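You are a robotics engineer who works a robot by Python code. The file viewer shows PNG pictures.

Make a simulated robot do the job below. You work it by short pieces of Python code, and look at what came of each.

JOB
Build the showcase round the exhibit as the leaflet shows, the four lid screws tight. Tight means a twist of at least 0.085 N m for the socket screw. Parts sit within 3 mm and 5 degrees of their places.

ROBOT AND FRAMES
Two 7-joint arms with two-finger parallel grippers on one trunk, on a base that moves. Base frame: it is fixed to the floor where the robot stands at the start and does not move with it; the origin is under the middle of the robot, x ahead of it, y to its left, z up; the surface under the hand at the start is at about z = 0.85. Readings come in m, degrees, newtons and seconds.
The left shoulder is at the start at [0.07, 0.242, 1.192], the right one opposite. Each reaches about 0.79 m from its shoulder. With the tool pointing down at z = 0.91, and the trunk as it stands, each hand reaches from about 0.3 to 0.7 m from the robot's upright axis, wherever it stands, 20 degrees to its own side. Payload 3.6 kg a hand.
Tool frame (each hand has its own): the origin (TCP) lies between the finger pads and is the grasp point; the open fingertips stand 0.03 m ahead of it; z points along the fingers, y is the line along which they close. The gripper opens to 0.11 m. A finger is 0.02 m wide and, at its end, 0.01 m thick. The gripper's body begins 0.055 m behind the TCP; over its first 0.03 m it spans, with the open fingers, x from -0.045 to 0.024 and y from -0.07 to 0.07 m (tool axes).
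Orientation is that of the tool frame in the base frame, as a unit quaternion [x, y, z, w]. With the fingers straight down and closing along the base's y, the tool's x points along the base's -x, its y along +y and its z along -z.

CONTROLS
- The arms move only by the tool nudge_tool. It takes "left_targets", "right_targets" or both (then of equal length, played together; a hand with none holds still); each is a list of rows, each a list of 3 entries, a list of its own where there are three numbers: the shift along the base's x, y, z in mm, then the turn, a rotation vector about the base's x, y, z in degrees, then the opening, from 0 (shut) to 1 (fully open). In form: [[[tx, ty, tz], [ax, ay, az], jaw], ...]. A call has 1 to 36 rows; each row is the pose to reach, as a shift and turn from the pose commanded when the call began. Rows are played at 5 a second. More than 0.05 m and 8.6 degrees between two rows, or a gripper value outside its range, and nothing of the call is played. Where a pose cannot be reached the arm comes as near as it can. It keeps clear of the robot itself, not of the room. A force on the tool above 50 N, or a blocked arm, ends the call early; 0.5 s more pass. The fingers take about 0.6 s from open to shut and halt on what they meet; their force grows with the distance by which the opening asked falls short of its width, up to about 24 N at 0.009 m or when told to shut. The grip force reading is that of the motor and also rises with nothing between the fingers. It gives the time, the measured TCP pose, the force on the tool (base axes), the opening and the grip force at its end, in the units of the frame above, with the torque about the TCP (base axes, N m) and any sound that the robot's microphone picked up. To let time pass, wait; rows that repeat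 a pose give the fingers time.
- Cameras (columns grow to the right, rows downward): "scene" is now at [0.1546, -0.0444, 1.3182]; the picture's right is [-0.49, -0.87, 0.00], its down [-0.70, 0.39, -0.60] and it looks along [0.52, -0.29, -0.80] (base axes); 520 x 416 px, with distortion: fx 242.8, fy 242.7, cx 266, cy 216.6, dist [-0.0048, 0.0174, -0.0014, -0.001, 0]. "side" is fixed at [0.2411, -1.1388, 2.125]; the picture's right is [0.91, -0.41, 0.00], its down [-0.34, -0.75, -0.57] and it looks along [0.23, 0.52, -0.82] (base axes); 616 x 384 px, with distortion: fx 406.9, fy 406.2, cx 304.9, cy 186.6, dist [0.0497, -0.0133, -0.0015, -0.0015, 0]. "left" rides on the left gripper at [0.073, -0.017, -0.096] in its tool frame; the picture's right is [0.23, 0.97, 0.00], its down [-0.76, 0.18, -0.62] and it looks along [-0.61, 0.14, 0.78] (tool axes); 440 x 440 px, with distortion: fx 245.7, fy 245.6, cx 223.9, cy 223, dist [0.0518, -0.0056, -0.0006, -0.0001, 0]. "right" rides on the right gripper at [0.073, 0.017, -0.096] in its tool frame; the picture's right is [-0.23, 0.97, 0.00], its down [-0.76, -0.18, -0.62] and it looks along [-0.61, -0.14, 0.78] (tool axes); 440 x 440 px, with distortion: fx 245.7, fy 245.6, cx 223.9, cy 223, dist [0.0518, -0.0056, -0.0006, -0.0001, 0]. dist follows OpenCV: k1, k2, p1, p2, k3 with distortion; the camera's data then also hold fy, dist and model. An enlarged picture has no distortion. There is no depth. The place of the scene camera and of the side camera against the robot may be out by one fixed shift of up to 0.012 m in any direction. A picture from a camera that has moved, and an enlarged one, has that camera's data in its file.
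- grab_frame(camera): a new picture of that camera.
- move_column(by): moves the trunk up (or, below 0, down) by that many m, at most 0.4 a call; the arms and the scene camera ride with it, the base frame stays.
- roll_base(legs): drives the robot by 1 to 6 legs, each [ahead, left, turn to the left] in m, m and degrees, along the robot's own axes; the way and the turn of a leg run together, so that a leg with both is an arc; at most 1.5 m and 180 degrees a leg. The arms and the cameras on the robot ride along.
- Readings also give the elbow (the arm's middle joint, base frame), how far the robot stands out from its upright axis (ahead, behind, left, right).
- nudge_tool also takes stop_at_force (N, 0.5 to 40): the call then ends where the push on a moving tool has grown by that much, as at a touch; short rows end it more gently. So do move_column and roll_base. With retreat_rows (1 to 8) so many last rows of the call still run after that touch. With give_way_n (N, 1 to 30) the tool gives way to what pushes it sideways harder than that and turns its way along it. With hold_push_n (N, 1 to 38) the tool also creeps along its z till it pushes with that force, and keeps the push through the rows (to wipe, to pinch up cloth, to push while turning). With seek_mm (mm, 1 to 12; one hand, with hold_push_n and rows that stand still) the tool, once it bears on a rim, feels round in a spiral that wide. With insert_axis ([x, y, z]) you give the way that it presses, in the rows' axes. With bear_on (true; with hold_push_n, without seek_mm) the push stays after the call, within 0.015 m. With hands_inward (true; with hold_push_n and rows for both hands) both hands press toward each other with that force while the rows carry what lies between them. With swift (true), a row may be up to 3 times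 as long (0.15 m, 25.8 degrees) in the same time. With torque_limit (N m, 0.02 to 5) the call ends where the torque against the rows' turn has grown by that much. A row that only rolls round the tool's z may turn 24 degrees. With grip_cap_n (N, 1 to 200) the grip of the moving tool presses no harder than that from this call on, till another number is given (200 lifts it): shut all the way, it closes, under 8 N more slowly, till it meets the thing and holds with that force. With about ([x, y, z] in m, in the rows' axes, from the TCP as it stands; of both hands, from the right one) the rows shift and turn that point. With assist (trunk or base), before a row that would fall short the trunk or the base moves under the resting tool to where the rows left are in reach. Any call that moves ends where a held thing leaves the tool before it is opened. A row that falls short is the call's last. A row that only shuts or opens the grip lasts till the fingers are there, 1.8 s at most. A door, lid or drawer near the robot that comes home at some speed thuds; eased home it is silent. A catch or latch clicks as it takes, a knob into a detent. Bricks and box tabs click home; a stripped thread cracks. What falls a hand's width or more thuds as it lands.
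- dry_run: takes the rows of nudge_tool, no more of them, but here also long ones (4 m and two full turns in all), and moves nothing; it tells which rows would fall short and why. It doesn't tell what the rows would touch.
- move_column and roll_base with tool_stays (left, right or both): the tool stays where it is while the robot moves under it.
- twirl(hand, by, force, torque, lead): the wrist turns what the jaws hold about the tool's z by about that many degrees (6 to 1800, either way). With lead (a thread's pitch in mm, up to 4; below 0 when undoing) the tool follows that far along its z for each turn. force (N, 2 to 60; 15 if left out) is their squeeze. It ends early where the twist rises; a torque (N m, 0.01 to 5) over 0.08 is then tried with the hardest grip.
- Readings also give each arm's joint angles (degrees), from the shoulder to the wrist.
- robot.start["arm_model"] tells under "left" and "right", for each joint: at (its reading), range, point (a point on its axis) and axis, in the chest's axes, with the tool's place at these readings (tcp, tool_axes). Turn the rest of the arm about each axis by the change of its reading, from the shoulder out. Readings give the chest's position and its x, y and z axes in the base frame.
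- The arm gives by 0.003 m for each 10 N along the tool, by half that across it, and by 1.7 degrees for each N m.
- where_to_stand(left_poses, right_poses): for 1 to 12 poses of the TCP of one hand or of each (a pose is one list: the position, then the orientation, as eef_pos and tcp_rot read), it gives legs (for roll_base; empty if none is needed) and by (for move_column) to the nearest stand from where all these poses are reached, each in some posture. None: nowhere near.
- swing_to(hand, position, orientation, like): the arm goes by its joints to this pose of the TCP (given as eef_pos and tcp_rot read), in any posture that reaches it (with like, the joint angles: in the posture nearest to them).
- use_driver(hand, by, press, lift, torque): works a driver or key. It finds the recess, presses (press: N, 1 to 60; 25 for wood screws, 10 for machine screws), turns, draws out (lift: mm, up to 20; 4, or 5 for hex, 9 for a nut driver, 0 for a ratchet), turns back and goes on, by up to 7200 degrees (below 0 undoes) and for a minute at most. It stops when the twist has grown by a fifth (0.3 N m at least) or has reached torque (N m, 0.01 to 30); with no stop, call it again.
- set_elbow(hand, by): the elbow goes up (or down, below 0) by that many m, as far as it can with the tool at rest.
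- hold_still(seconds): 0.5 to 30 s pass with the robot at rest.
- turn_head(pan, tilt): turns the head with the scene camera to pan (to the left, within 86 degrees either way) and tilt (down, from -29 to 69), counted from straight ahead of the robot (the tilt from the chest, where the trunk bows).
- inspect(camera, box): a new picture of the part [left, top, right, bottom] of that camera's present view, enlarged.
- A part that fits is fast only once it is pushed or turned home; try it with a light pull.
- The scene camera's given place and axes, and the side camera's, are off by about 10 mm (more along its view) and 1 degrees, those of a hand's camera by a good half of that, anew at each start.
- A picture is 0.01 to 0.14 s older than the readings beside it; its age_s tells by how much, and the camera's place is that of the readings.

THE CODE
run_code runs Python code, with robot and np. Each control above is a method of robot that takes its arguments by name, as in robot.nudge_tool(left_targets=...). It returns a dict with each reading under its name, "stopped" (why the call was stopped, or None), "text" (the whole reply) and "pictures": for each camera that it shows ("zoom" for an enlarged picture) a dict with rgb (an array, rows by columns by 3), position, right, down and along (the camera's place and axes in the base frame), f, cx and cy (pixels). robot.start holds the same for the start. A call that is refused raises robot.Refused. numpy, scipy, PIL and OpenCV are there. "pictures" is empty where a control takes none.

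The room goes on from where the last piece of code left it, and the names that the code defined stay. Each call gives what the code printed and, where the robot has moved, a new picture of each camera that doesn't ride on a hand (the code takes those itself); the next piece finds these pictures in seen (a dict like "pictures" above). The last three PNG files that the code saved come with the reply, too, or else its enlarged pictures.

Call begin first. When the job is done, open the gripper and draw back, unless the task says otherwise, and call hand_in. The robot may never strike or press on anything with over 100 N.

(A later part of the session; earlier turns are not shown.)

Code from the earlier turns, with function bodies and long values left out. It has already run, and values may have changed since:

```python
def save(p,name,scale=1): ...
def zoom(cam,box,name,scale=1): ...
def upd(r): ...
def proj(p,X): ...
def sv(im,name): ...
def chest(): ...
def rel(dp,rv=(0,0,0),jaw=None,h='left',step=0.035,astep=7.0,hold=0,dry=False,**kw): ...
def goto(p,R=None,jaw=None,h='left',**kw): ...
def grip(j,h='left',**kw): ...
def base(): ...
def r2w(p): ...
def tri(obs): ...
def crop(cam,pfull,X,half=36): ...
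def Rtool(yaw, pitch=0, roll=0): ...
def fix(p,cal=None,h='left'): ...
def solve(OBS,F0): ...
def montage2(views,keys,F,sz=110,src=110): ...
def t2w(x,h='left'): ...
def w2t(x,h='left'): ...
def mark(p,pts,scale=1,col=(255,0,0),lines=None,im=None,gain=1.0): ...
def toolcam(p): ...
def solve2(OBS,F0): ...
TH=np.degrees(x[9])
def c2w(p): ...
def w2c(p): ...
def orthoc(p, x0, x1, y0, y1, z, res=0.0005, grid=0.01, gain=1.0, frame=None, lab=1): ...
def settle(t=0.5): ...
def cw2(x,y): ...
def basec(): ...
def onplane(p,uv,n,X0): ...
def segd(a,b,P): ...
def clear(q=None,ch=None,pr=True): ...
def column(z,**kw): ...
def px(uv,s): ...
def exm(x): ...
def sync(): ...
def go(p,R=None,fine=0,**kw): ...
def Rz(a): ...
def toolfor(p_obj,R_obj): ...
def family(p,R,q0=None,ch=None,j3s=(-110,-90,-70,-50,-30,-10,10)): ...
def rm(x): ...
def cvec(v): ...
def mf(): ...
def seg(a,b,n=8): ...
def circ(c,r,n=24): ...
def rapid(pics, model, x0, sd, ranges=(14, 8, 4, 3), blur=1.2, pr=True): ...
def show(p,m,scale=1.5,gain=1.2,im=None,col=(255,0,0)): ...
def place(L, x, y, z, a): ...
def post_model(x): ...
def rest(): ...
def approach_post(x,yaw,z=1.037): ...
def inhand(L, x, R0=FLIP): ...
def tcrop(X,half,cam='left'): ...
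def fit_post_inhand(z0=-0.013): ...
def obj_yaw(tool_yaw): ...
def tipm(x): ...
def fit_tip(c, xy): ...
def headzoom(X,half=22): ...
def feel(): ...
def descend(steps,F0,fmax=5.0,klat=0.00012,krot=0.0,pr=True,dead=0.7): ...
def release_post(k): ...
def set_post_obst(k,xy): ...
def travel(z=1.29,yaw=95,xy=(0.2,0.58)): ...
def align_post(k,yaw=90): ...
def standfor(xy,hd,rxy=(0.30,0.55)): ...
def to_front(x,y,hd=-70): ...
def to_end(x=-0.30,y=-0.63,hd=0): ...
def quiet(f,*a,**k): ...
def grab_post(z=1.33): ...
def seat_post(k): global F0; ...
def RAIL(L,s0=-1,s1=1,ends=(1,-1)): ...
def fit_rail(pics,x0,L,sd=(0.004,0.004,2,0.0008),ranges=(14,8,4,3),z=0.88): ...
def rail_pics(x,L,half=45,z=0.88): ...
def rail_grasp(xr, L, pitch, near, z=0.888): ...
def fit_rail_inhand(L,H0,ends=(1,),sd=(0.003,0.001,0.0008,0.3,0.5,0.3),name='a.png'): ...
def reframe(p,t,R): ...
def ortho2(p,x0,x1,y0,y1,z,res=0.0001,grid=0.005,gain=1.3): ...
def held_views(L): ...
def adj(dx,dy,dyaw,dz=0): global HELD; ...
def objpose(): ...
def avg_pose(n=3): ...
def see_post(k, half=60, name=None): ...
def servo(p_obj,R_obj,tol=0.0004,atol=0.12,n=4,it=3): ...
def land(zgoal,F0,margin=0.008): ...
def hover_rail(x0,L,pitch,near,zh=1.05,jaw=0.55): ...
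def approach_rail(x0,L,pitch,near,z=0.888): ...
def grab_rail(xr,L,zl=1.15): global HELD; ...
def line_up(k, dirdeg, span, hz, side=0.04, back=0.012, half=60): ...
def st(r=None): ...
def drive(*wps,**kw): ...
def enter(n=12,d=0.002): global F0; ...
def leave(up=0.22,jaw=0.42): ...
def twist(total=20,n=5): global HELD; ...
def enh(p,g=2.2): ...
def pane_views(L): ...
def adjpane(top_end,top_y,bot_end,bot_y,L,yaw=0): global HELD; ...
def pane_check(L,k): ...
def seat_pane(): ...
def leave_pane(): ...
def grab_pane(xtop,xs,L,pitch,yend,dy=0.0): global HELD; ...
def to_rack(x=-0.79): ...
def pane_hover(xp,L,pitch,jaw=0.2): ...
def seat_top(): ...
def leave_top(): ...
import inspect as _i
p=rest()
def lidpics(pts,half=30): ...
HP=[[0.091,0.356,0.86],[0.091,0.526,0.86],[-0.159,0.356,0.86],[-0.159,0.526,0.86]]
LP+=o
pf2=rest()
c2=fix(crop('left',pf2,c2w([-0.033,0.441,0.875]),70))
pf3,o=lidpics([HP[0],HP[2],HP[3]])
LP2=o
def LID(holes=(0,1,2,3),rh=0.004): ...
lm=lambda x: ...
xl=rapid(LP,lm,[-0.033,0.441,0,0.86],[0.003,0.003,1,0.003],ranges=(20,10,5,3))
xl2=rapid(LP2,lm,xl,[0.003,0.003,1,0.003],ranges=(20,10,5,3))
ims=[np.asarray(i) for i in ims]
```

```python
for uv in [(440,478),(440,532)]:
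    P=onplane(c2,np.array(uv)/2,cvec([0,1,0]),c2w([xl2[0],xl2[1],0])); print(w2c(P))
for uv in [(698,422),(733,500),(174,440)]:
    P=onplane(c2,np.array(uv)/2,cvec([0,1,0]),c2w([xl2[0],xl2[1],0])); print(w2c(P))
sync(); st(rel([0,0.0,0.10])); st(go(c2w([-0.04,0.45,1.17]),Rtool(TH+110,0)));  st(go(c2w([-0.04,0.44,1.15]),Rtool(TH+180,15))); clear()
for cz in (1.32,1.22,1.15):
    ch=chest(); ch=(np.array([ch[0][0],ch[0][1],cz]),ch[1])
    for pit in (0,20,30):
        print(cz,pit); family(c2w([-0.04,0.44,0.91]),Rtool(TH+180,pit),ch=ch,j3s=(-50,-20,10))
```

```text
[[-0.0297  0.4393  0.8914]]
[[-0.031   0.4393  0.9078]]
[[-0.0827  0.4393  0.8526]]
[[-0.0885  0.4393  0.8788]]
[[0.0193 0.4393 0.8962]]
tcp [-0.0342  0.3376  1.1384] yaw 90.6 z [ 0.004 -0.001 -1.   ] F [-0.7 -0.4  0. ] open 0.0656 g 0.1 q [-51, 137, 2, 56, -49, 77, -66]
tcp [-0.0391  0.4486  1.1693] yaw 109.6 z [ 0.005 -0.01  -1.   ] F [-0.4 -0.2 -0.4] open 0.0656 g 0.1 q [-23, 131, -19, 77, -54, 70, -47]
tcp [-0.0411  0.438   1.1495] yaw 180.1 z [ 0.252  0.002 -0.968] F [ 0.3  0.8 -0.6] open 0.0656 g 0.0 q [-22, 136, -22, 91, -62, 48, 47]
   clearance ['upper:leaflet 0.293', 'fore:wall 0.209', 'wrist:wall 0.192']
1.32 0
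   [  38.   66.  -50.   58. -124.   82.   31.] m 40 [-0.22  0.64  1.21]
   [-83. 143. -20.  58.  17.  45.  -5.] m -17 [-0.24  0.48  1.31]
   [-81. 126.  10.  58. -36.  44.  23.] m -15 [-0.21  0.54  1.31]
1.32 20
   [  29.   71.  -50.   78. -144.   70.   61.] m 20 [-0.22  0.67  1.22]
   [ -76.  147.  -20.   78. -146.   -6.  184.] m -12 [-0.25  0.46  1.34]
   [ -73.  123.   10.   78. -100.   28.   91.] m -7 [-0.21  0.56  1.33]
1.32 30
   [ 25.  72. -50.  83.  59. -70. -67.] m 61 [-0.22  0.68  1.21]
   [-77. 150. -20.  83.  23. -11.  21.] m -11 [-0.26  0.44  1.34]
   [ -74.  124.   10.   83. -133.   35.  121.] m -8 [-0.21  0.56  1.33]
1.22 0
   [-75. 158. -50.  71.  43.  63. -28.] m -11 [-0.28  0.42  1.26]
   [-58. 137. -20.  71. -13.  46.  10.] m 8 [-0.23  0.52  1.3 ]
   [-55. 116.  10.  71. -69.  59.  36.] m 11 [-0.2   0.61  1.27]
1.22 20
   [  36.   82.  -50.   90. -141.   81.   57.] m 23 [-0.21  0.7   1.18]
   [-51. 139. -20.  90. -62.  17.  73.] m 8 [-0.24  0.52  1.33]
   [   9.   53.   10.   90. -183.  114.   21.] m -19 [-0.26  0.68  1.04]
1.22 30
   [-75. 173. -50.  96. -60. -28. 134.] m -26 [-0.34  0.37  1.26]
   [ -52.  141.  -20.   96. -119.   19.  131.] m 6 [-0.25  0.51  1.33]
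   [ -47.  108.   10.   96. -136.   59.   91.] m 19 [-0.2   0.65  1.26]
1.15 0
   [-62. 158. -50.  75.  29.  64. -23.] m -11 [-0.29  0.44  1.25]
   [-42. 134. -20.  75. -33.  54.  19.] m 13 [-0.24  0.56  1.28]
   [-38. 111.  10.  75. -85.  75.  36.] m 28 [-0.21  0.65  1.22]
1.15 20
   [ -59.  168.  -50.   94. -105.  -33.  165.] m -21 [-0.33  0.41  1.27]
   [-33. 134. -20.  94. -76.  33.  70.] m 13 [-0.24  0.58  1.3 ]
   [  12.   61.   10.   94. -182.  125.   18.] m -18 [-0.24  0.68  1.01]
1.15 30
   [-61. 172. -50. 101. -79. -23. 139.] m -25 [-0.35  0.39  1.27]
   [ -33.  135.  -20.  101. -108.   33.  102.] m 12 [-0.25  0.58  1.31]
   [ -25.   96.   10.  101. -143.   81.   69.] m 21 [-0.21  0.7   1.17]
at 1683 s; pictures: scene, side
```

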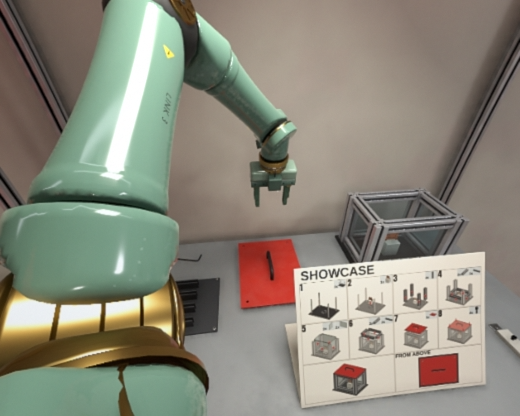

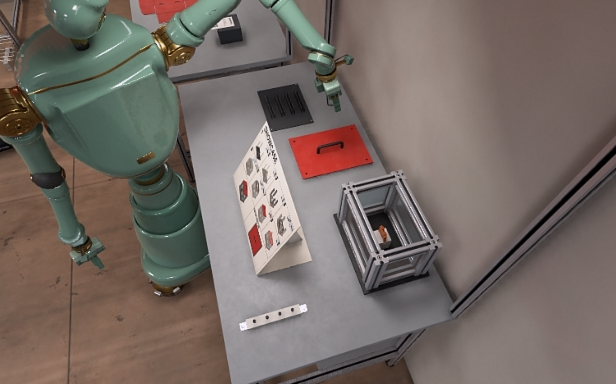

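```python
st(go(c2w([-0.05,0.47,1.20]),Rtool(TH+180,0)))
drive(cw2(-0.735,0.52))
column(1.20); st(); clear()
st(go(c2w([-0.025,0.44,1.08]),Rtool(TH+180,0),jaw=0.8,hold=2)); clear()
pf,o=lidpics(HP); print(len(o))
xl=rapid(o,lm,[-0.033,0.4394,0,0.8615],[0.003,0.003,1,0.003],ranges=(20,10,5,3))
save(pf,'a.png',2); sv(np.hstack([show(c,lm(xl),0.9) for c in o]),'b.png')
```

```text
tcp [-0.0495  0.4705  1.2011] yaw 180.1 z [-0.005 -0.002 -1.   ] F [0.6 0.5 0.5] open 0.0656 g 0.0 q [-14, 132, -24, 81, -56, 74, 22]
base [ -0.7327   0.5166 -68.2069] None []
chest [0.0904, -0.1116, 1.2002] None
tcp [-0.035   0.4163  1.0861] yaw 180.1 z [-0.002 -0.002 -1.   ] F [-0.1  0.5  0.1] open 0.0656 g 0.1 q [-2, 132, -30, 87, -59, 73, 23]
   clearance ['upper:leaflet 0.168', 'fore:wall 0.154', 'wrist:wall 0.157']
tcp [-0.0244  0.4406  1.0779] yaw 180.1 z [-0.005 -0.001 -1.   ] F [-0.6  0.5  0.2] open 0.0877 g 0.1 q [1, 130, -34, 86, -60, 73, 20]
   clearance ['upper:leaflet 0.168', 'fore:wall 0.143', 'wrist:wall 0.146']
2
  fit [-0.0344  0.4389 -0.0027  0.8608] inliers 61/256
at 1689 s; pictures: scene, side, a.png, b.png
```

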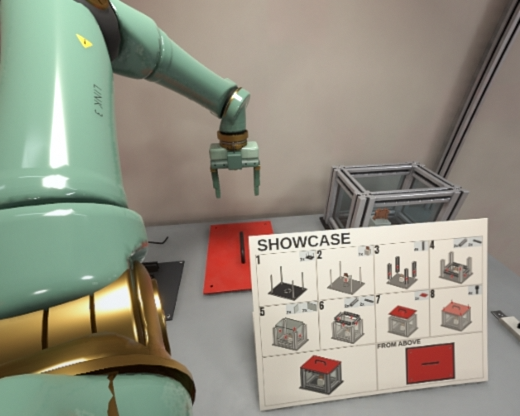

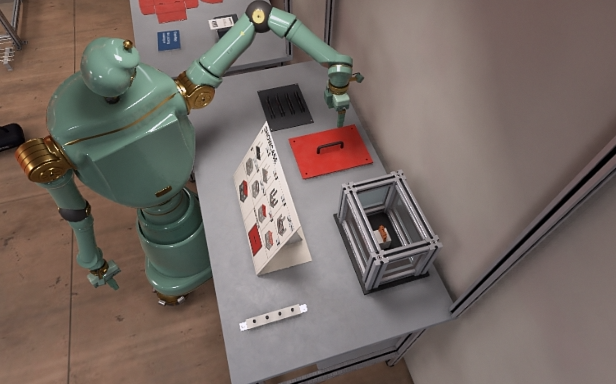

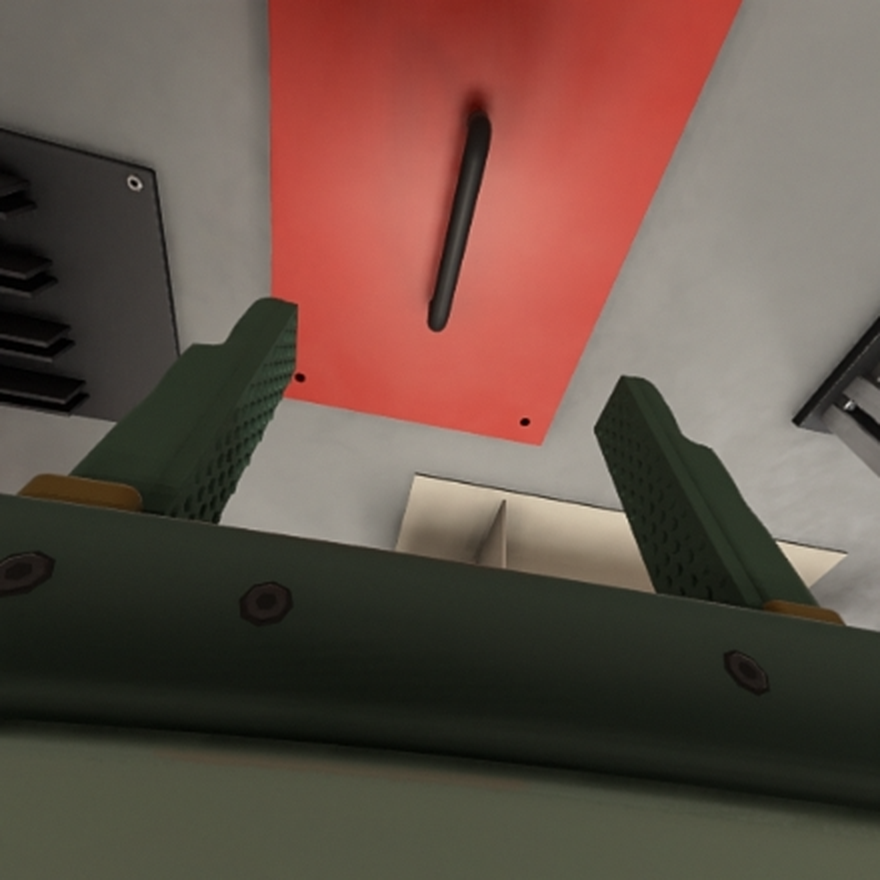

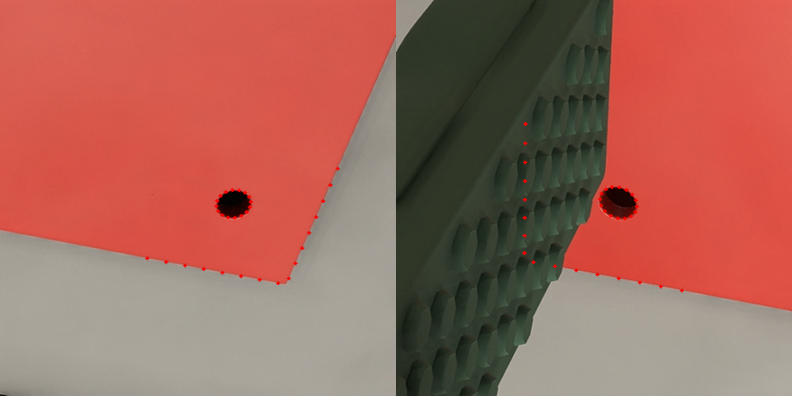

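```python
st(go(c2w([-0.0335,0.439,0.97]),Rtool(TH+180,0),jaw=0.36,hold=2)); clear()
pf=rest(); 
def HANDLE(z=0.038,r=0.006): # outline of the bar seen from above, and the feet
    return np.concatenate([seg(np.array([-0.03,s*r,z]),np.array([0.038,s*r,z]),8) for s in (1,-1)])
sv(orthoc(fix(pf),-0.10,0.04,0.40,0.48,0.899,res=0.0002,grid=0.01,gain=1.3),'a.png')
st(go(c2w([-0.0335,0.439,0.903]),Rtool(TH+180,0),step=0.012,stop_at_force=4)); clear()
pf=rest(); st(); save(pf,'b.png',2)
sv(orthoc(fix(pf),-0.06,0.04,0.41,0.47,0.899,res=0.00015,grid=0.01,gain=1.3),'c.png')
```

```text
tcp [-0.0346  0.4396  0.9702] yaw 180.0 z [ 0.004 -0.001 -1.   ] F [-0.2 -0.2  0.9] open 0.0394 g 0.2 q [-7, 121, -32, 90, -64, 56, 32]
   clearance ['upper:leaflet 0.153', 'fore:wall 0.155', 'wrist:wall 0.158']
tcp [-0.0327  0.4389  0.9029] yaw 180.2 z [ 0.006 -0.001 -1.   ] F [0.8 0.3 0. ] open 0.0394 g 0.1 q [-19, 114, -24, 87, -67, 50, 37]
   clearance ['upper:leaflet 0.135', 'fore:wall 0.153', 'wrist:wall 0.156']
tcp [-0.0329  0.439   0.9031] yaw 180.2 z [ 0.006 -0.001 -1.   ] F [-0.8  0.6 -0.8] open 0.0394 g 0.0 q [-19, 114, -24, 87, -67, 50, 37]
at 1695 s; pictures: scene, side, a.png, b.png, c.png
```

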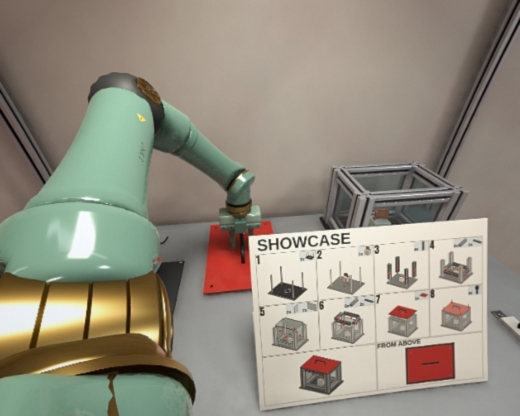

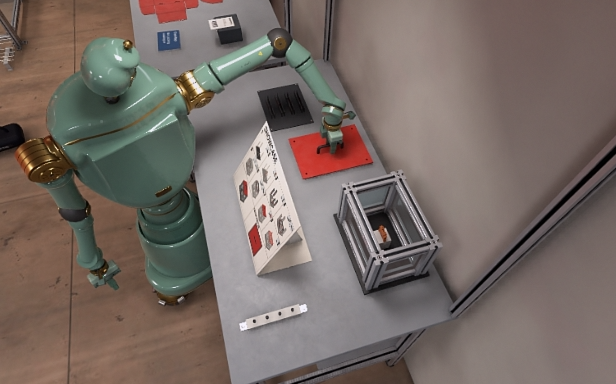

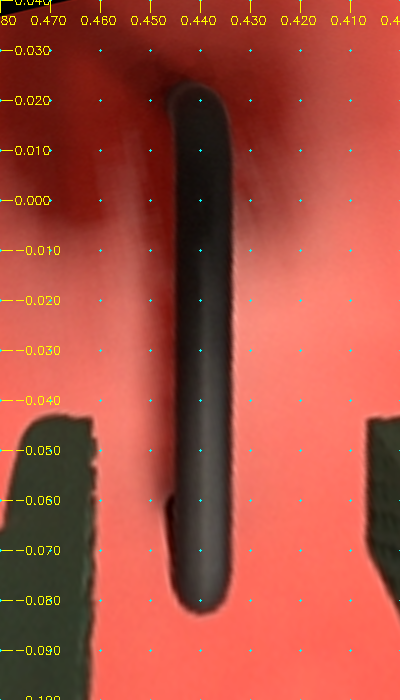

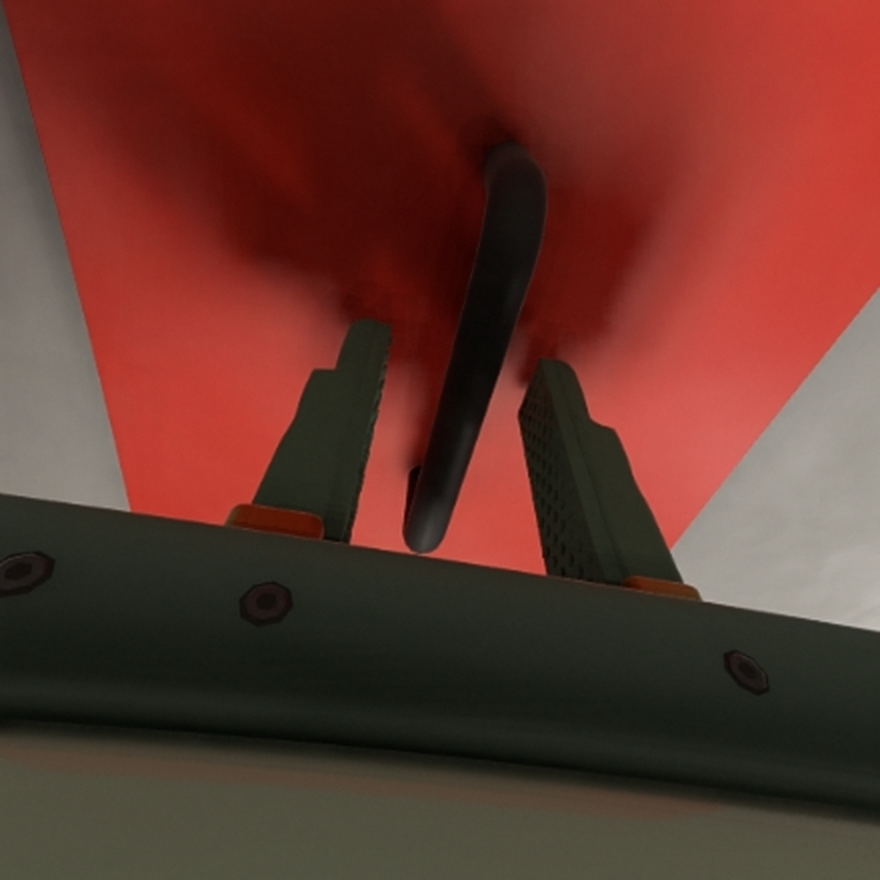

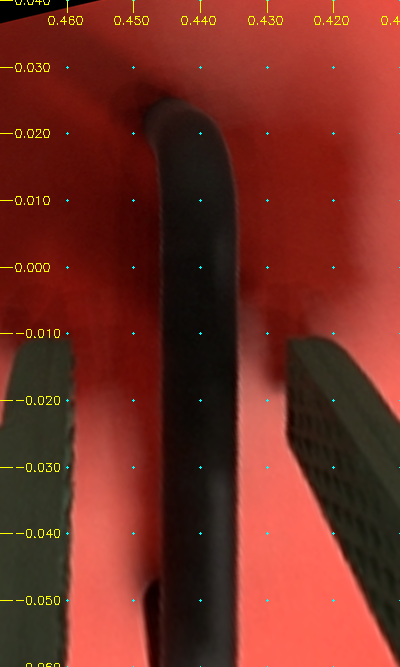

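```python
rel([0,0,0],hold=4); Fe=feel(); print(Fe)
st(grip(0.0)); settle(0.6)
pa,Ra,_,_=avg_pose(4); print(w2c(pa))
XL=[-0.034,0.439,0,0.861]
Robj=Rz(TH+180)   # lid frame: x toward the camera's side is -x ... (kept as case +x below)
Robj=Rz(TH)
HELD=(Ra.inv().apply(c2w([XL[0],XL[1],XL[3]])-pa),Ra.inv()*Robj); print(HELD[0],HELD[1].as_matrix())
pg=rest()
st(rel([0,0,0.04],step=0.008,hold=4)); print(feel())
pf=rest(); save(pf,'a.png',2)
headz=zoom('scene',[195,205,295,305],'b.png',2)
```

```text
(array([-0.2637,  0.2485,  0.27  ]), array([-0.0186, -0.0125, -0.03  ]))
tcp [-0.0331  0.4399  0.9034] yaw 180.2 z [-0.004 -0.    -1.   ] F [ 0.5 -0.2 -0.6] open 0.0116 g 24.2 q [-19, 114, -24, 86, -67, 51, 36]
[-0.0336  0.4399  0.9028]
[-0.0002  0.0009  0.0418] [[ 1.      0.0025 -0.0042]
 [ 0.0025 -1.     -0.0004]
 [-0.0042  0.0004 -1.    ]]
tcp [-0.0337  0.4401  0.9433] yaw 180.3 z [-0.006 -0.    -1.   ] F [ 0.1 -0.4 -4.6] open 0.0116 g 24.0 q [-12, 118, -29, 89, -65, 54, 33]
(array([-0.0328,  0.1773, -5.02  ]), array([0.0198, 0.0025, 0.02  ]))
at 1703 s; pictures: scene, side, a.png, b.png
```

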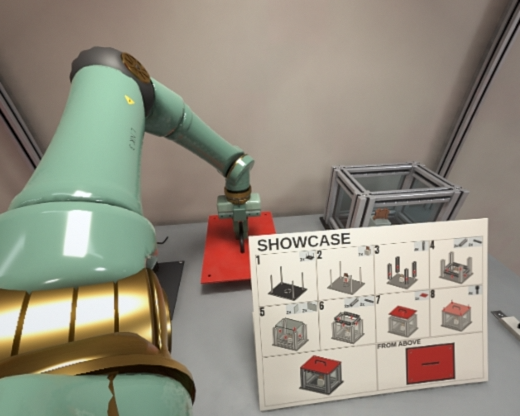

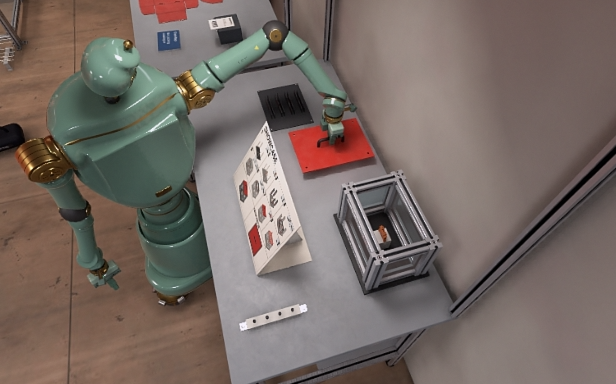

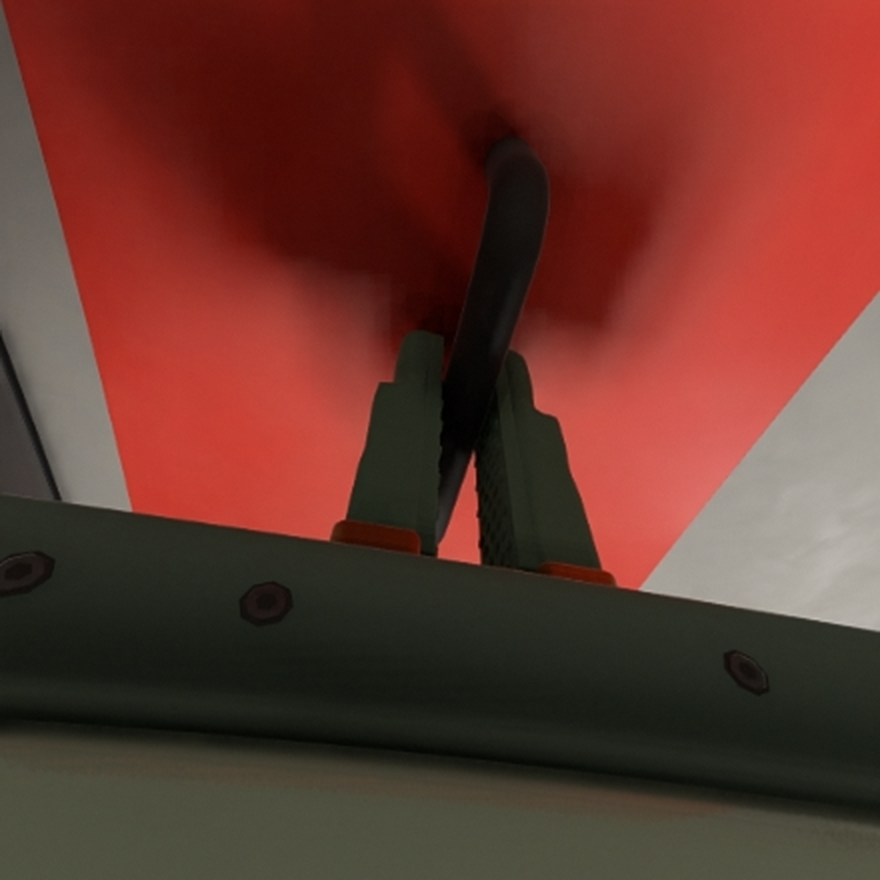

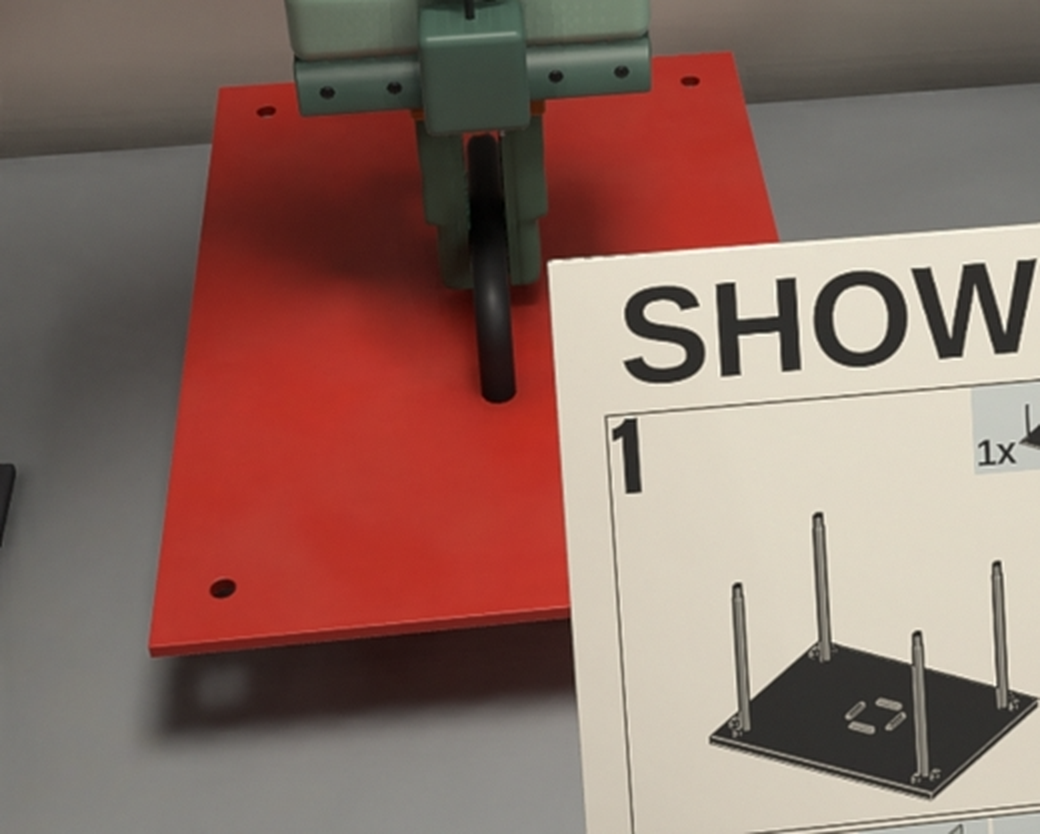

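```python
st(rel([0,0,0.26],step=0.02)); clear()
print(dry:=goto(c2w([-0.10,0.44,1.46]),Rtool(TH+180,0),dry=True)['text'][:600])
print(robot.grab_frame(camera='scene')['pictures']['scene']['position'])
```

```text
tcp [-0.0312  0.4402  1.2013] yaw 180.2 z [-0.006 -0.    -1.   ] F [-0.5 -0.5 -5.7] open 0.0116 g 23.9 q [8, 135, -26, 77, -70, 99, 10]
   clearance ['upper:leaflet 0.174', 'fore:wall 0.151', 'wrist:wall 0.154']
left hand would fall short: row 1 (row 1: joint 2, 6 at its end (1 is at the shoulder); short by 0.043 m and 0.0 degrees; the last pose is in reach with the trunk moved by 0.1 m; with assist the robot looks for a place from which the rows are in reach)
[ 0.2035 -0.1645  1.3557]
at 1706 s; pictures: scene, side
```

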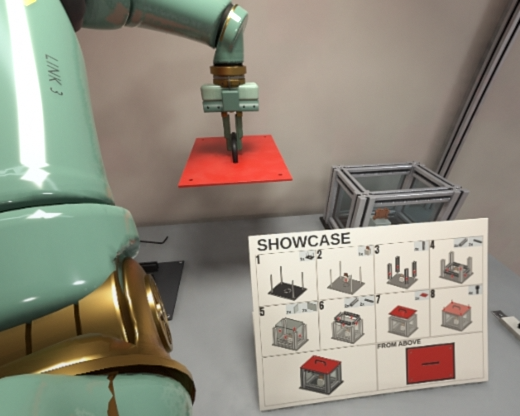

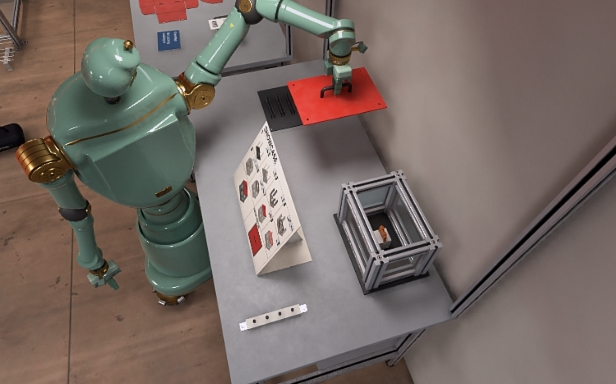

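```python
print(goto(c2w([-0.11,0.44,1.40]),Rtool(TH+180,0),dry=True)['text'][:300])
st(go(c2w([-0.11,0.44,1.39]),Rtool(TH+180,0),step=0.02,hold=2)); clear()
upd(robot.turn_head(pan=56,tilt=12))
p=robot.grab_frame(camera='scene')['pictures']['scene']; u=proj(p,t2w([0,0,0.04])); print(u)
zoom('scene',[int(u[0]-75),int(u[1]-60),int(u[0]+75),int(u[1]+60)],'a.png',2)
```

```text
every row is in reach
tcp [-0.1131  0.4386  1.3887] yaw 179.6 z [ 0.004  0.001 -1.   ] F [-0.1  0.3 -5.3] open 0.0116 g 24.3 q [13, 144, -7, 63, -98, 146, -14]
   clearance ['upper:leaflet 0.179', 'fore:wall 0.234', 'wrist:wall 0.237']
[208.2873 193.6675]
at 1710 s; pictures: scene, side, a.png
```

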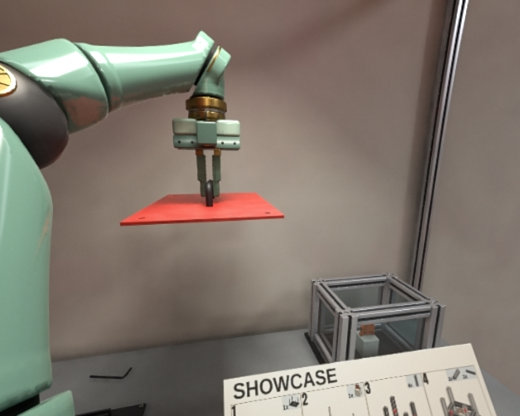

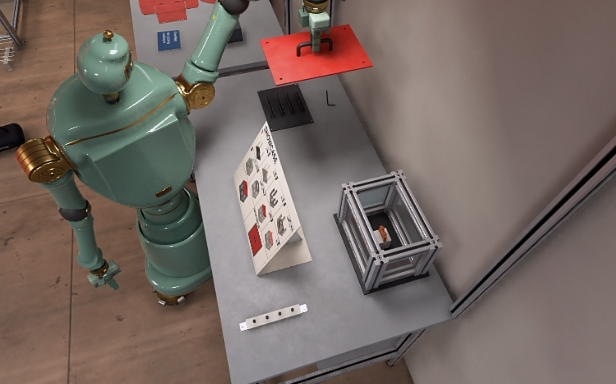

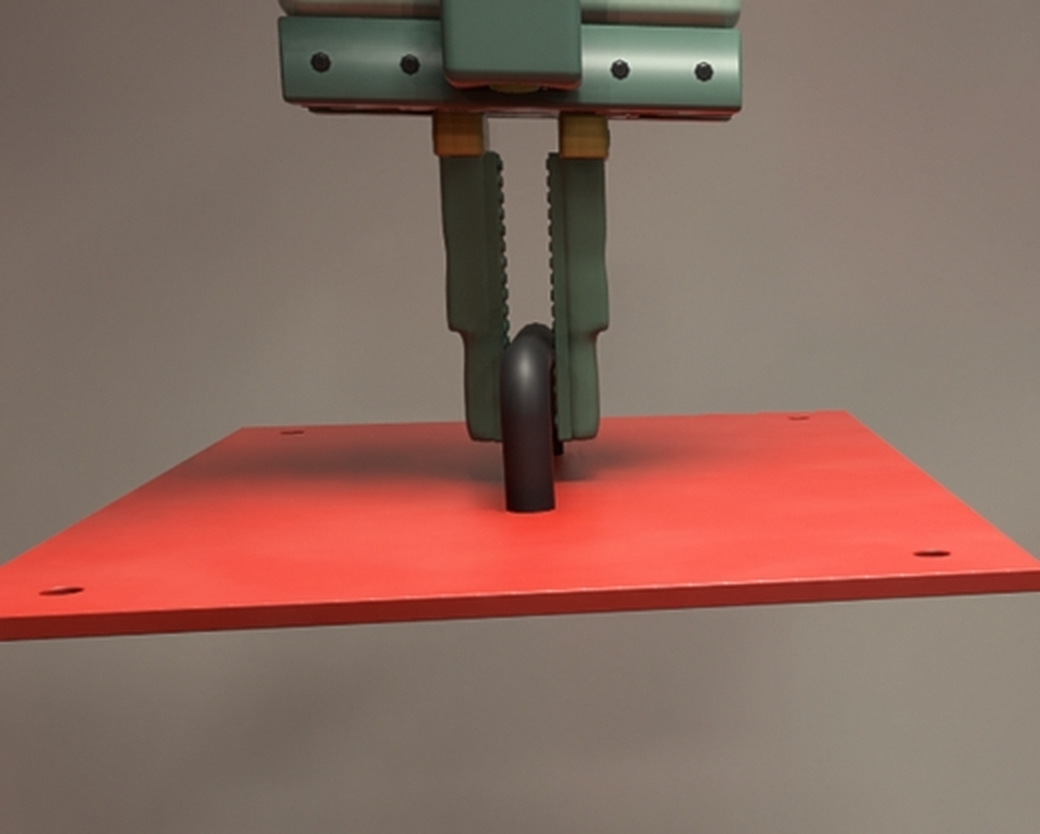

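```python
upd(robot.turn_head(pan=56,tilt=35))
st(rel([0,0,0.008],cvec([0,4,0]),astep=1.5,hold=2))
p=robot.grab_frame(camera='scene')['pictures']['scene']; u=proj(p,t2w([0,0,0.04])); print(u,p['position'])
zoom('scene',[int(u[0]-115),0,int(u[0]+10),100],'a.png',2)
zoom('scene',[int(u[0]-10),0,int(u[0]+115),100],'b.png',2)
st(rel([0,0,-0.05],cvec([0,-4,0]),astep=1.5,hold=2))
```

```text
tcp [-0.1133  0.4408  1.3969] yaw 179.5 z [-0.062  0.006 -0.998] F [-0.   0.2 -5.2] open 0.0116 g 24.0 q [8, 148, -13, 56, -97, 154, -27]
[195.6549  43.7069] [ 0.201  -0.1717  1.3557]
tcp [-0.1122  0.4399  1.3469] yaw 179.5 z [ 0.002 -0.002 -1.   ] F [ 0.   1.2 -4.9] open 0.0116 g 23.6 q [18, 136, -3, 74, -102, 142, -2]
at 1714 s; pictures: scene, side, a.png, b.png
```

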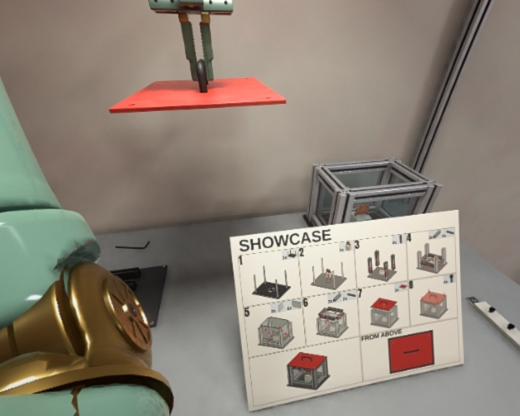

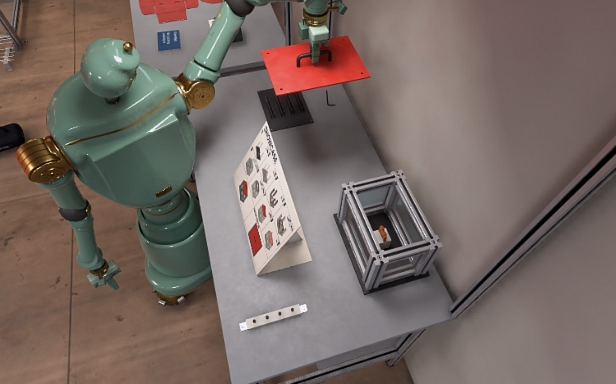

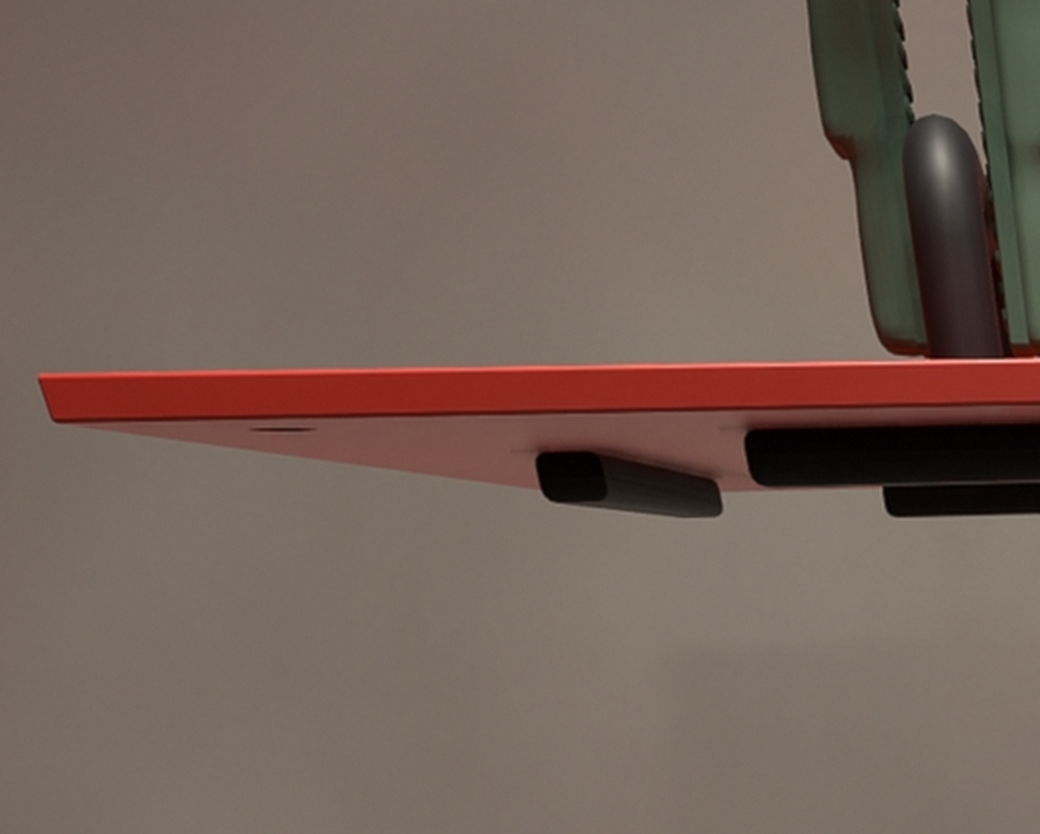

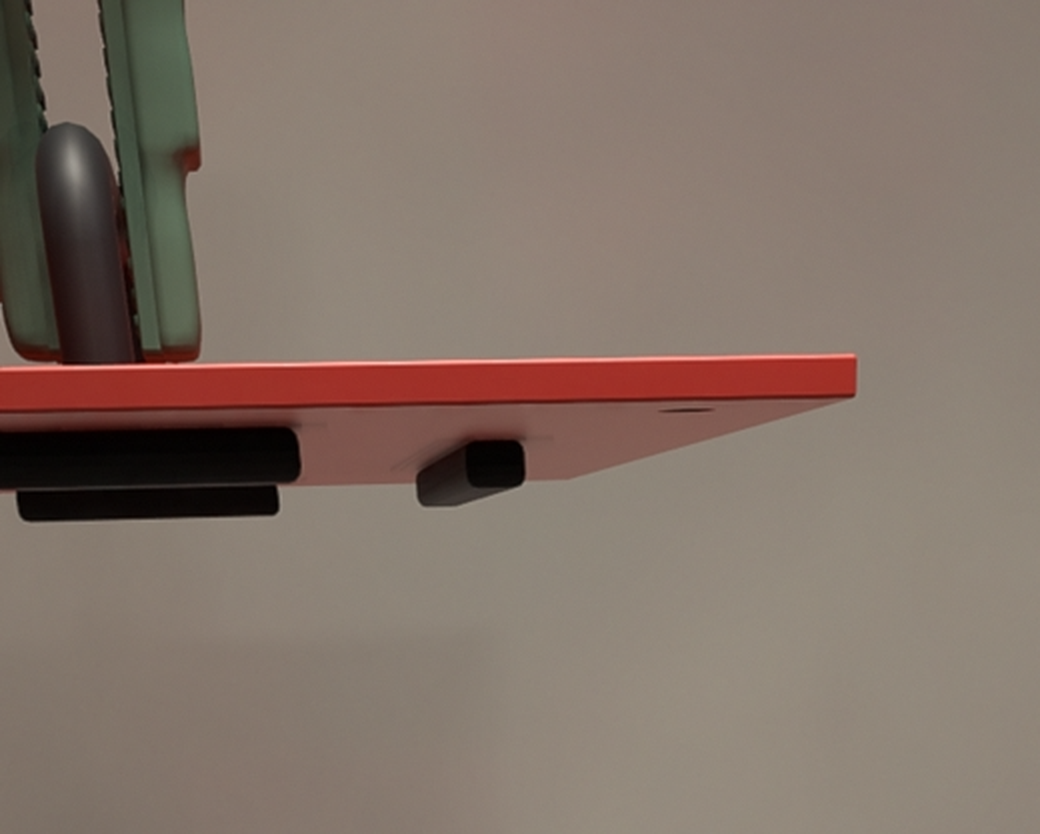

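```python
st(go(c2w([-0.14,0.46,1.28]),Rtool(TH+180,0),step=0.02))
column(1.32,tool_stays='left'); st()
st(go(c2w([-0.15,0.48,1.28]),Rtool(TH+90,0),astep=5)); clear()
drive(cw2(-0.95,0.50))
st(go(r2w([0.2,0.58,1.28]),Rtool(base()[2]+95,0),astep=5,step=0.02)); clear()
quiet(to_end,-0.36,-0.66,-5); drive(cw2(-0.27,-0.62)); st(); clear()
upd(robot.turn_head(pan=58,tilt=42))
pf=rest(); save(pf,'a.png',2)
```

```text
tcp [-0.1388  0.4616  1.2792] yaw 179.8 z [ 0.006  0.005 -1.   ] F [-0.4 -1.1 -4.6] open 0.0116 g 23.8 q [36, 127, -10, 95, -106, 136, 15]
chest [0.0831, -0.0834, 1.3191] None
tcp [-0.1391  0.4605  1.2791] yaw 179.7 z [ 0.006  0.006 -1.   ] F [-1.  -0.2 -5.9] open 0.0116 g 24.1 q [43, 111, -26, 107, -114, 124, 32]
tcp [-0.1519  0.481   1.2809] yaw 90.3 z [-0.004  0.    -1.   ] F [-0.8  0.4 -5. ] open 0.0116 g 24.7 q [43, 120, -31, 111, -102, 114, -55]
   clearance ['upper:leaflet 0.267', 'fore:wall 0.271', 'wrist:wall 0.274']
base [ -0.9514   0.5087 -68.0069] None []
tcp [-0.3381  0.5425  1.2797] yaw 27.3 z [-0.004  0.001 -1.   ] F [ 0.4  0.6 -5.6] open 0.0116 g 23.8 q [48, 130, -46, 106, -96, 108, -132]
   clearance ['upper:leaflet 0.422', 'fore:leaflet 0.338', 'wrist:leaflet 0.265']
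base [-0.2706 -0.6193 -4.8069] None []
tcp [-0.0258 -0.0519  1.28  ] yaw 90.1 z [-0.007 -0.008 -1.   ] F [ 0.2 -0.2 -5.2] open 0.0116 g 23.8 q [48, 131, -46, 106, -96, 108, -133]
   clearance ['upper:framepost 0.273', 'fore:wall 0.146', 'wrist:wall 0.149']
at 1748 s; pictures: scene, side, a.png
```

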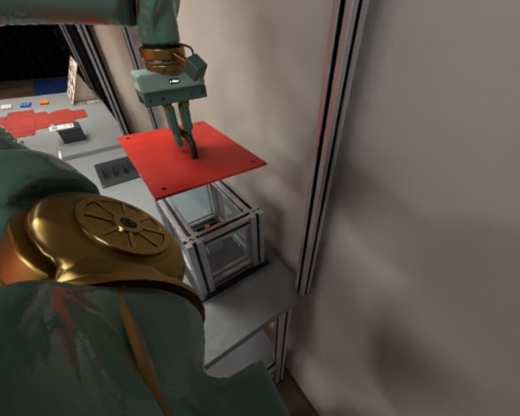

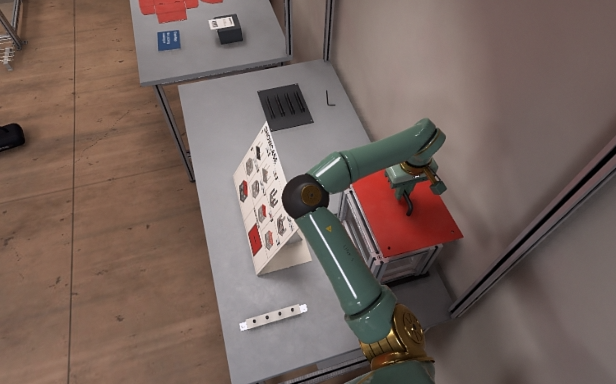

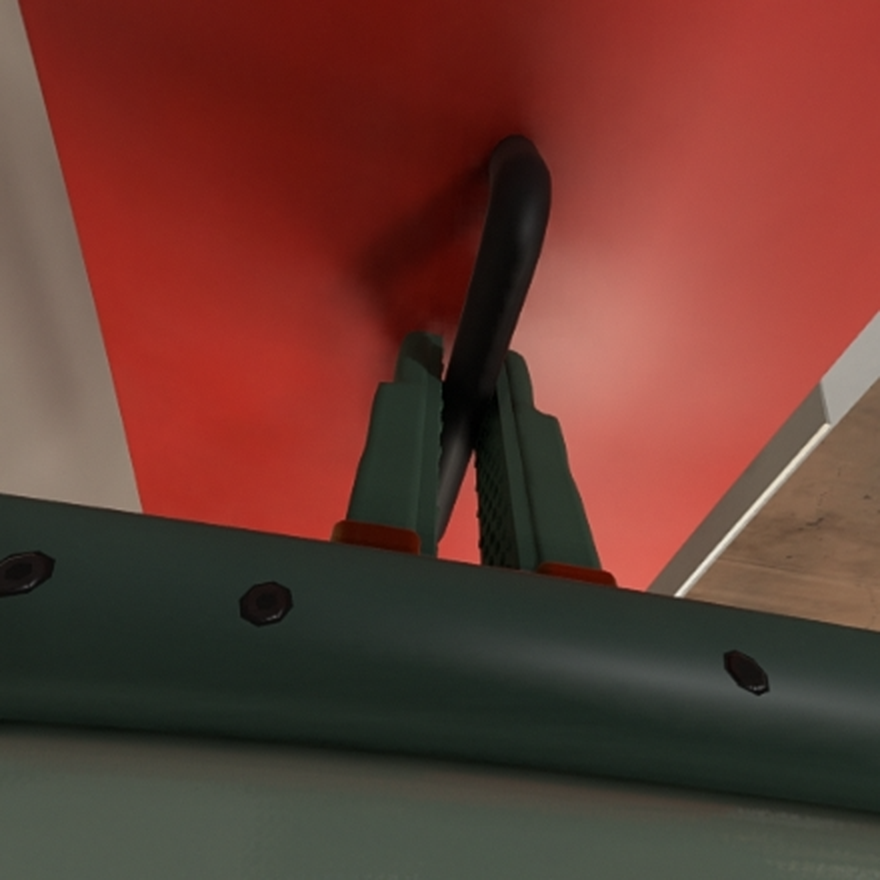

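```python
from scipy.spatial.transform import Rotation as RR_
HELD0=HELD
def lid_edges():
    L=[seg(np.array([-0.05,s*0.105,0]),np.array([0.085,s*0.105,0]),30) for s in (1,-1)]
    return np.concatenate(L)
def lid_pose(x):   # rotation about the handle's axis point
    piv=np.array([0,0,0.0365]); dR=RR_.from_rotvec(np.radians(x[3:6]))
    R=HELD0[1]*dR; t=HELD0[0]+HELD0[1].apply(piv+x[:3])-R.apply(piv); return t,R
def lid_model(x):
    t,R=lid_pose(x); L=lid_edges(); return (R.apply(L.reshape(-1,3))+t).reshape(L.shape)
def fit_lid(pf,x0=np.zeros(6)):
    c=toolcam(pf)
    return rapid(c,lid_model,x0,[0.0003,0.001,0.001,2,1,0.5],ranges=(10,6,3,2),blur=0.8),c
xa,ca=fit_lid(pg); xb,cb=fit_lid(pf)
sv(show(cb,lid_model(xb),2,1.0),'a.png')
```

```text
  fit [ 0.     -0.      0.0036 -0.5193  0.0875  0.1372] inliers 44/60
  fit [-0.     -0.0001  0.0034 -2.2423 -0.0518  0.13  ] inliers 44/60
at 1748 s; pictures: a.png
```

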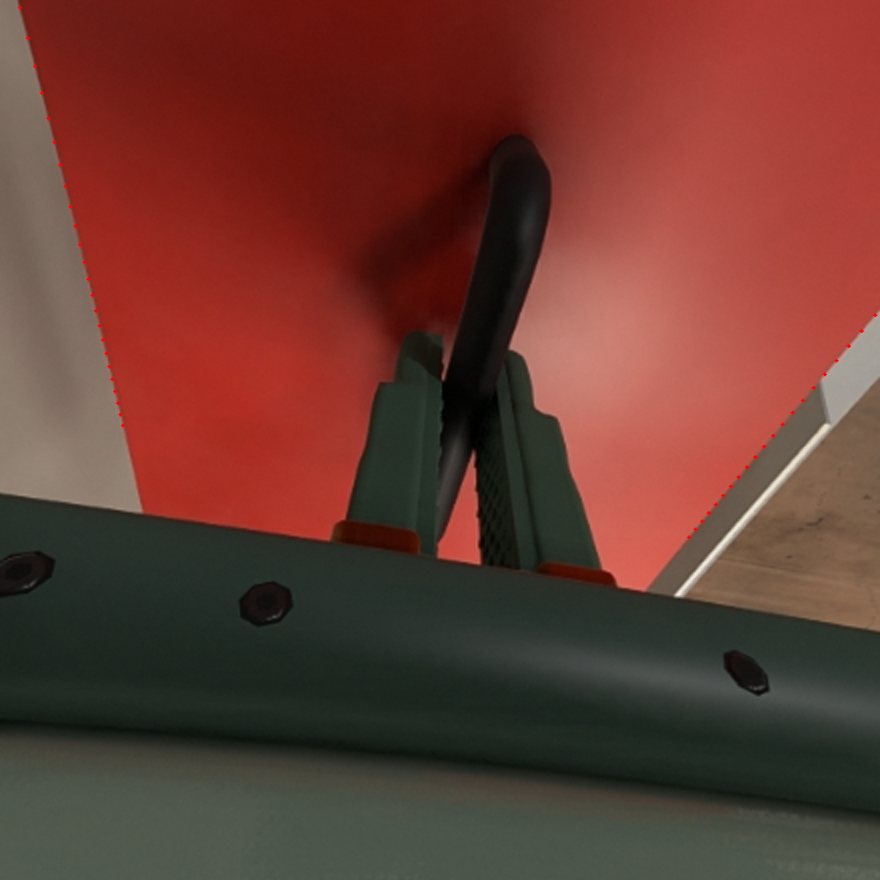

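```python
def fit_lid(pf,x0=np.zeros(6)):
    c=fix(toolcam(pf))
    return rapid(c,lid_model,x0,[0.0003,0.001,0.001,2,1,0.5],ranges=(10,6,3,2),blur=0.8),c
xa,ca=fit_lid(pg); xb,cb=fit_lid(pf)
HELD=lid_pose(xb-xa)
print(HELD[0])
p,R=toolfor(c2w([-0.035,-0.04,1.09]),Rz(TH-90)); st(go(p,R,step=0.02,hold=2)); clear()
pf=rest(); xb,cb=fit_lid(pf,xb); HELD=lid_pose(xb-xa); print(objpose())
save(pf,'a.png',2)
sv(orthoc(fix(pf),0.02,0.13,-0.16,0.0,1.06,res=0.0002,grid=0.01,gain=1.2),'b.png')
```

```text
fit [ 0.      0.0001 -0.0001  0.6453  0.0064 -0.0402] inliers 42/60
  fit [ 0.     -0.0001 -0.0003 -0.9771 -0.1436 -0.053 ] inliers 42/60
[-0.0001  0.0022  0.042 ]
tcp [-0.0333 -0.0398  1.131 ] yaw 90.0 z [ 0.029  0.005 -1.   ] F [ 0.  0. -5.] open 0.0116 g 24.0 q [59, 124, -74, 113, -101, 82, -119]
   clearance ['upper:leaflet 0.266', 'fore:wall 0.159', 'wrist:NR 0.149']
  fit [ 0.     -0.0002 -0.0004 -1.0629 -0.2513 -0.0608] inliers 42/60
(array([-0.0345, -0.0396,  1.0889]), array([ -0.0674,  -0.2044, -90.1181]))
at 1750 s; pictures: scene, side, a.png, b.png
```

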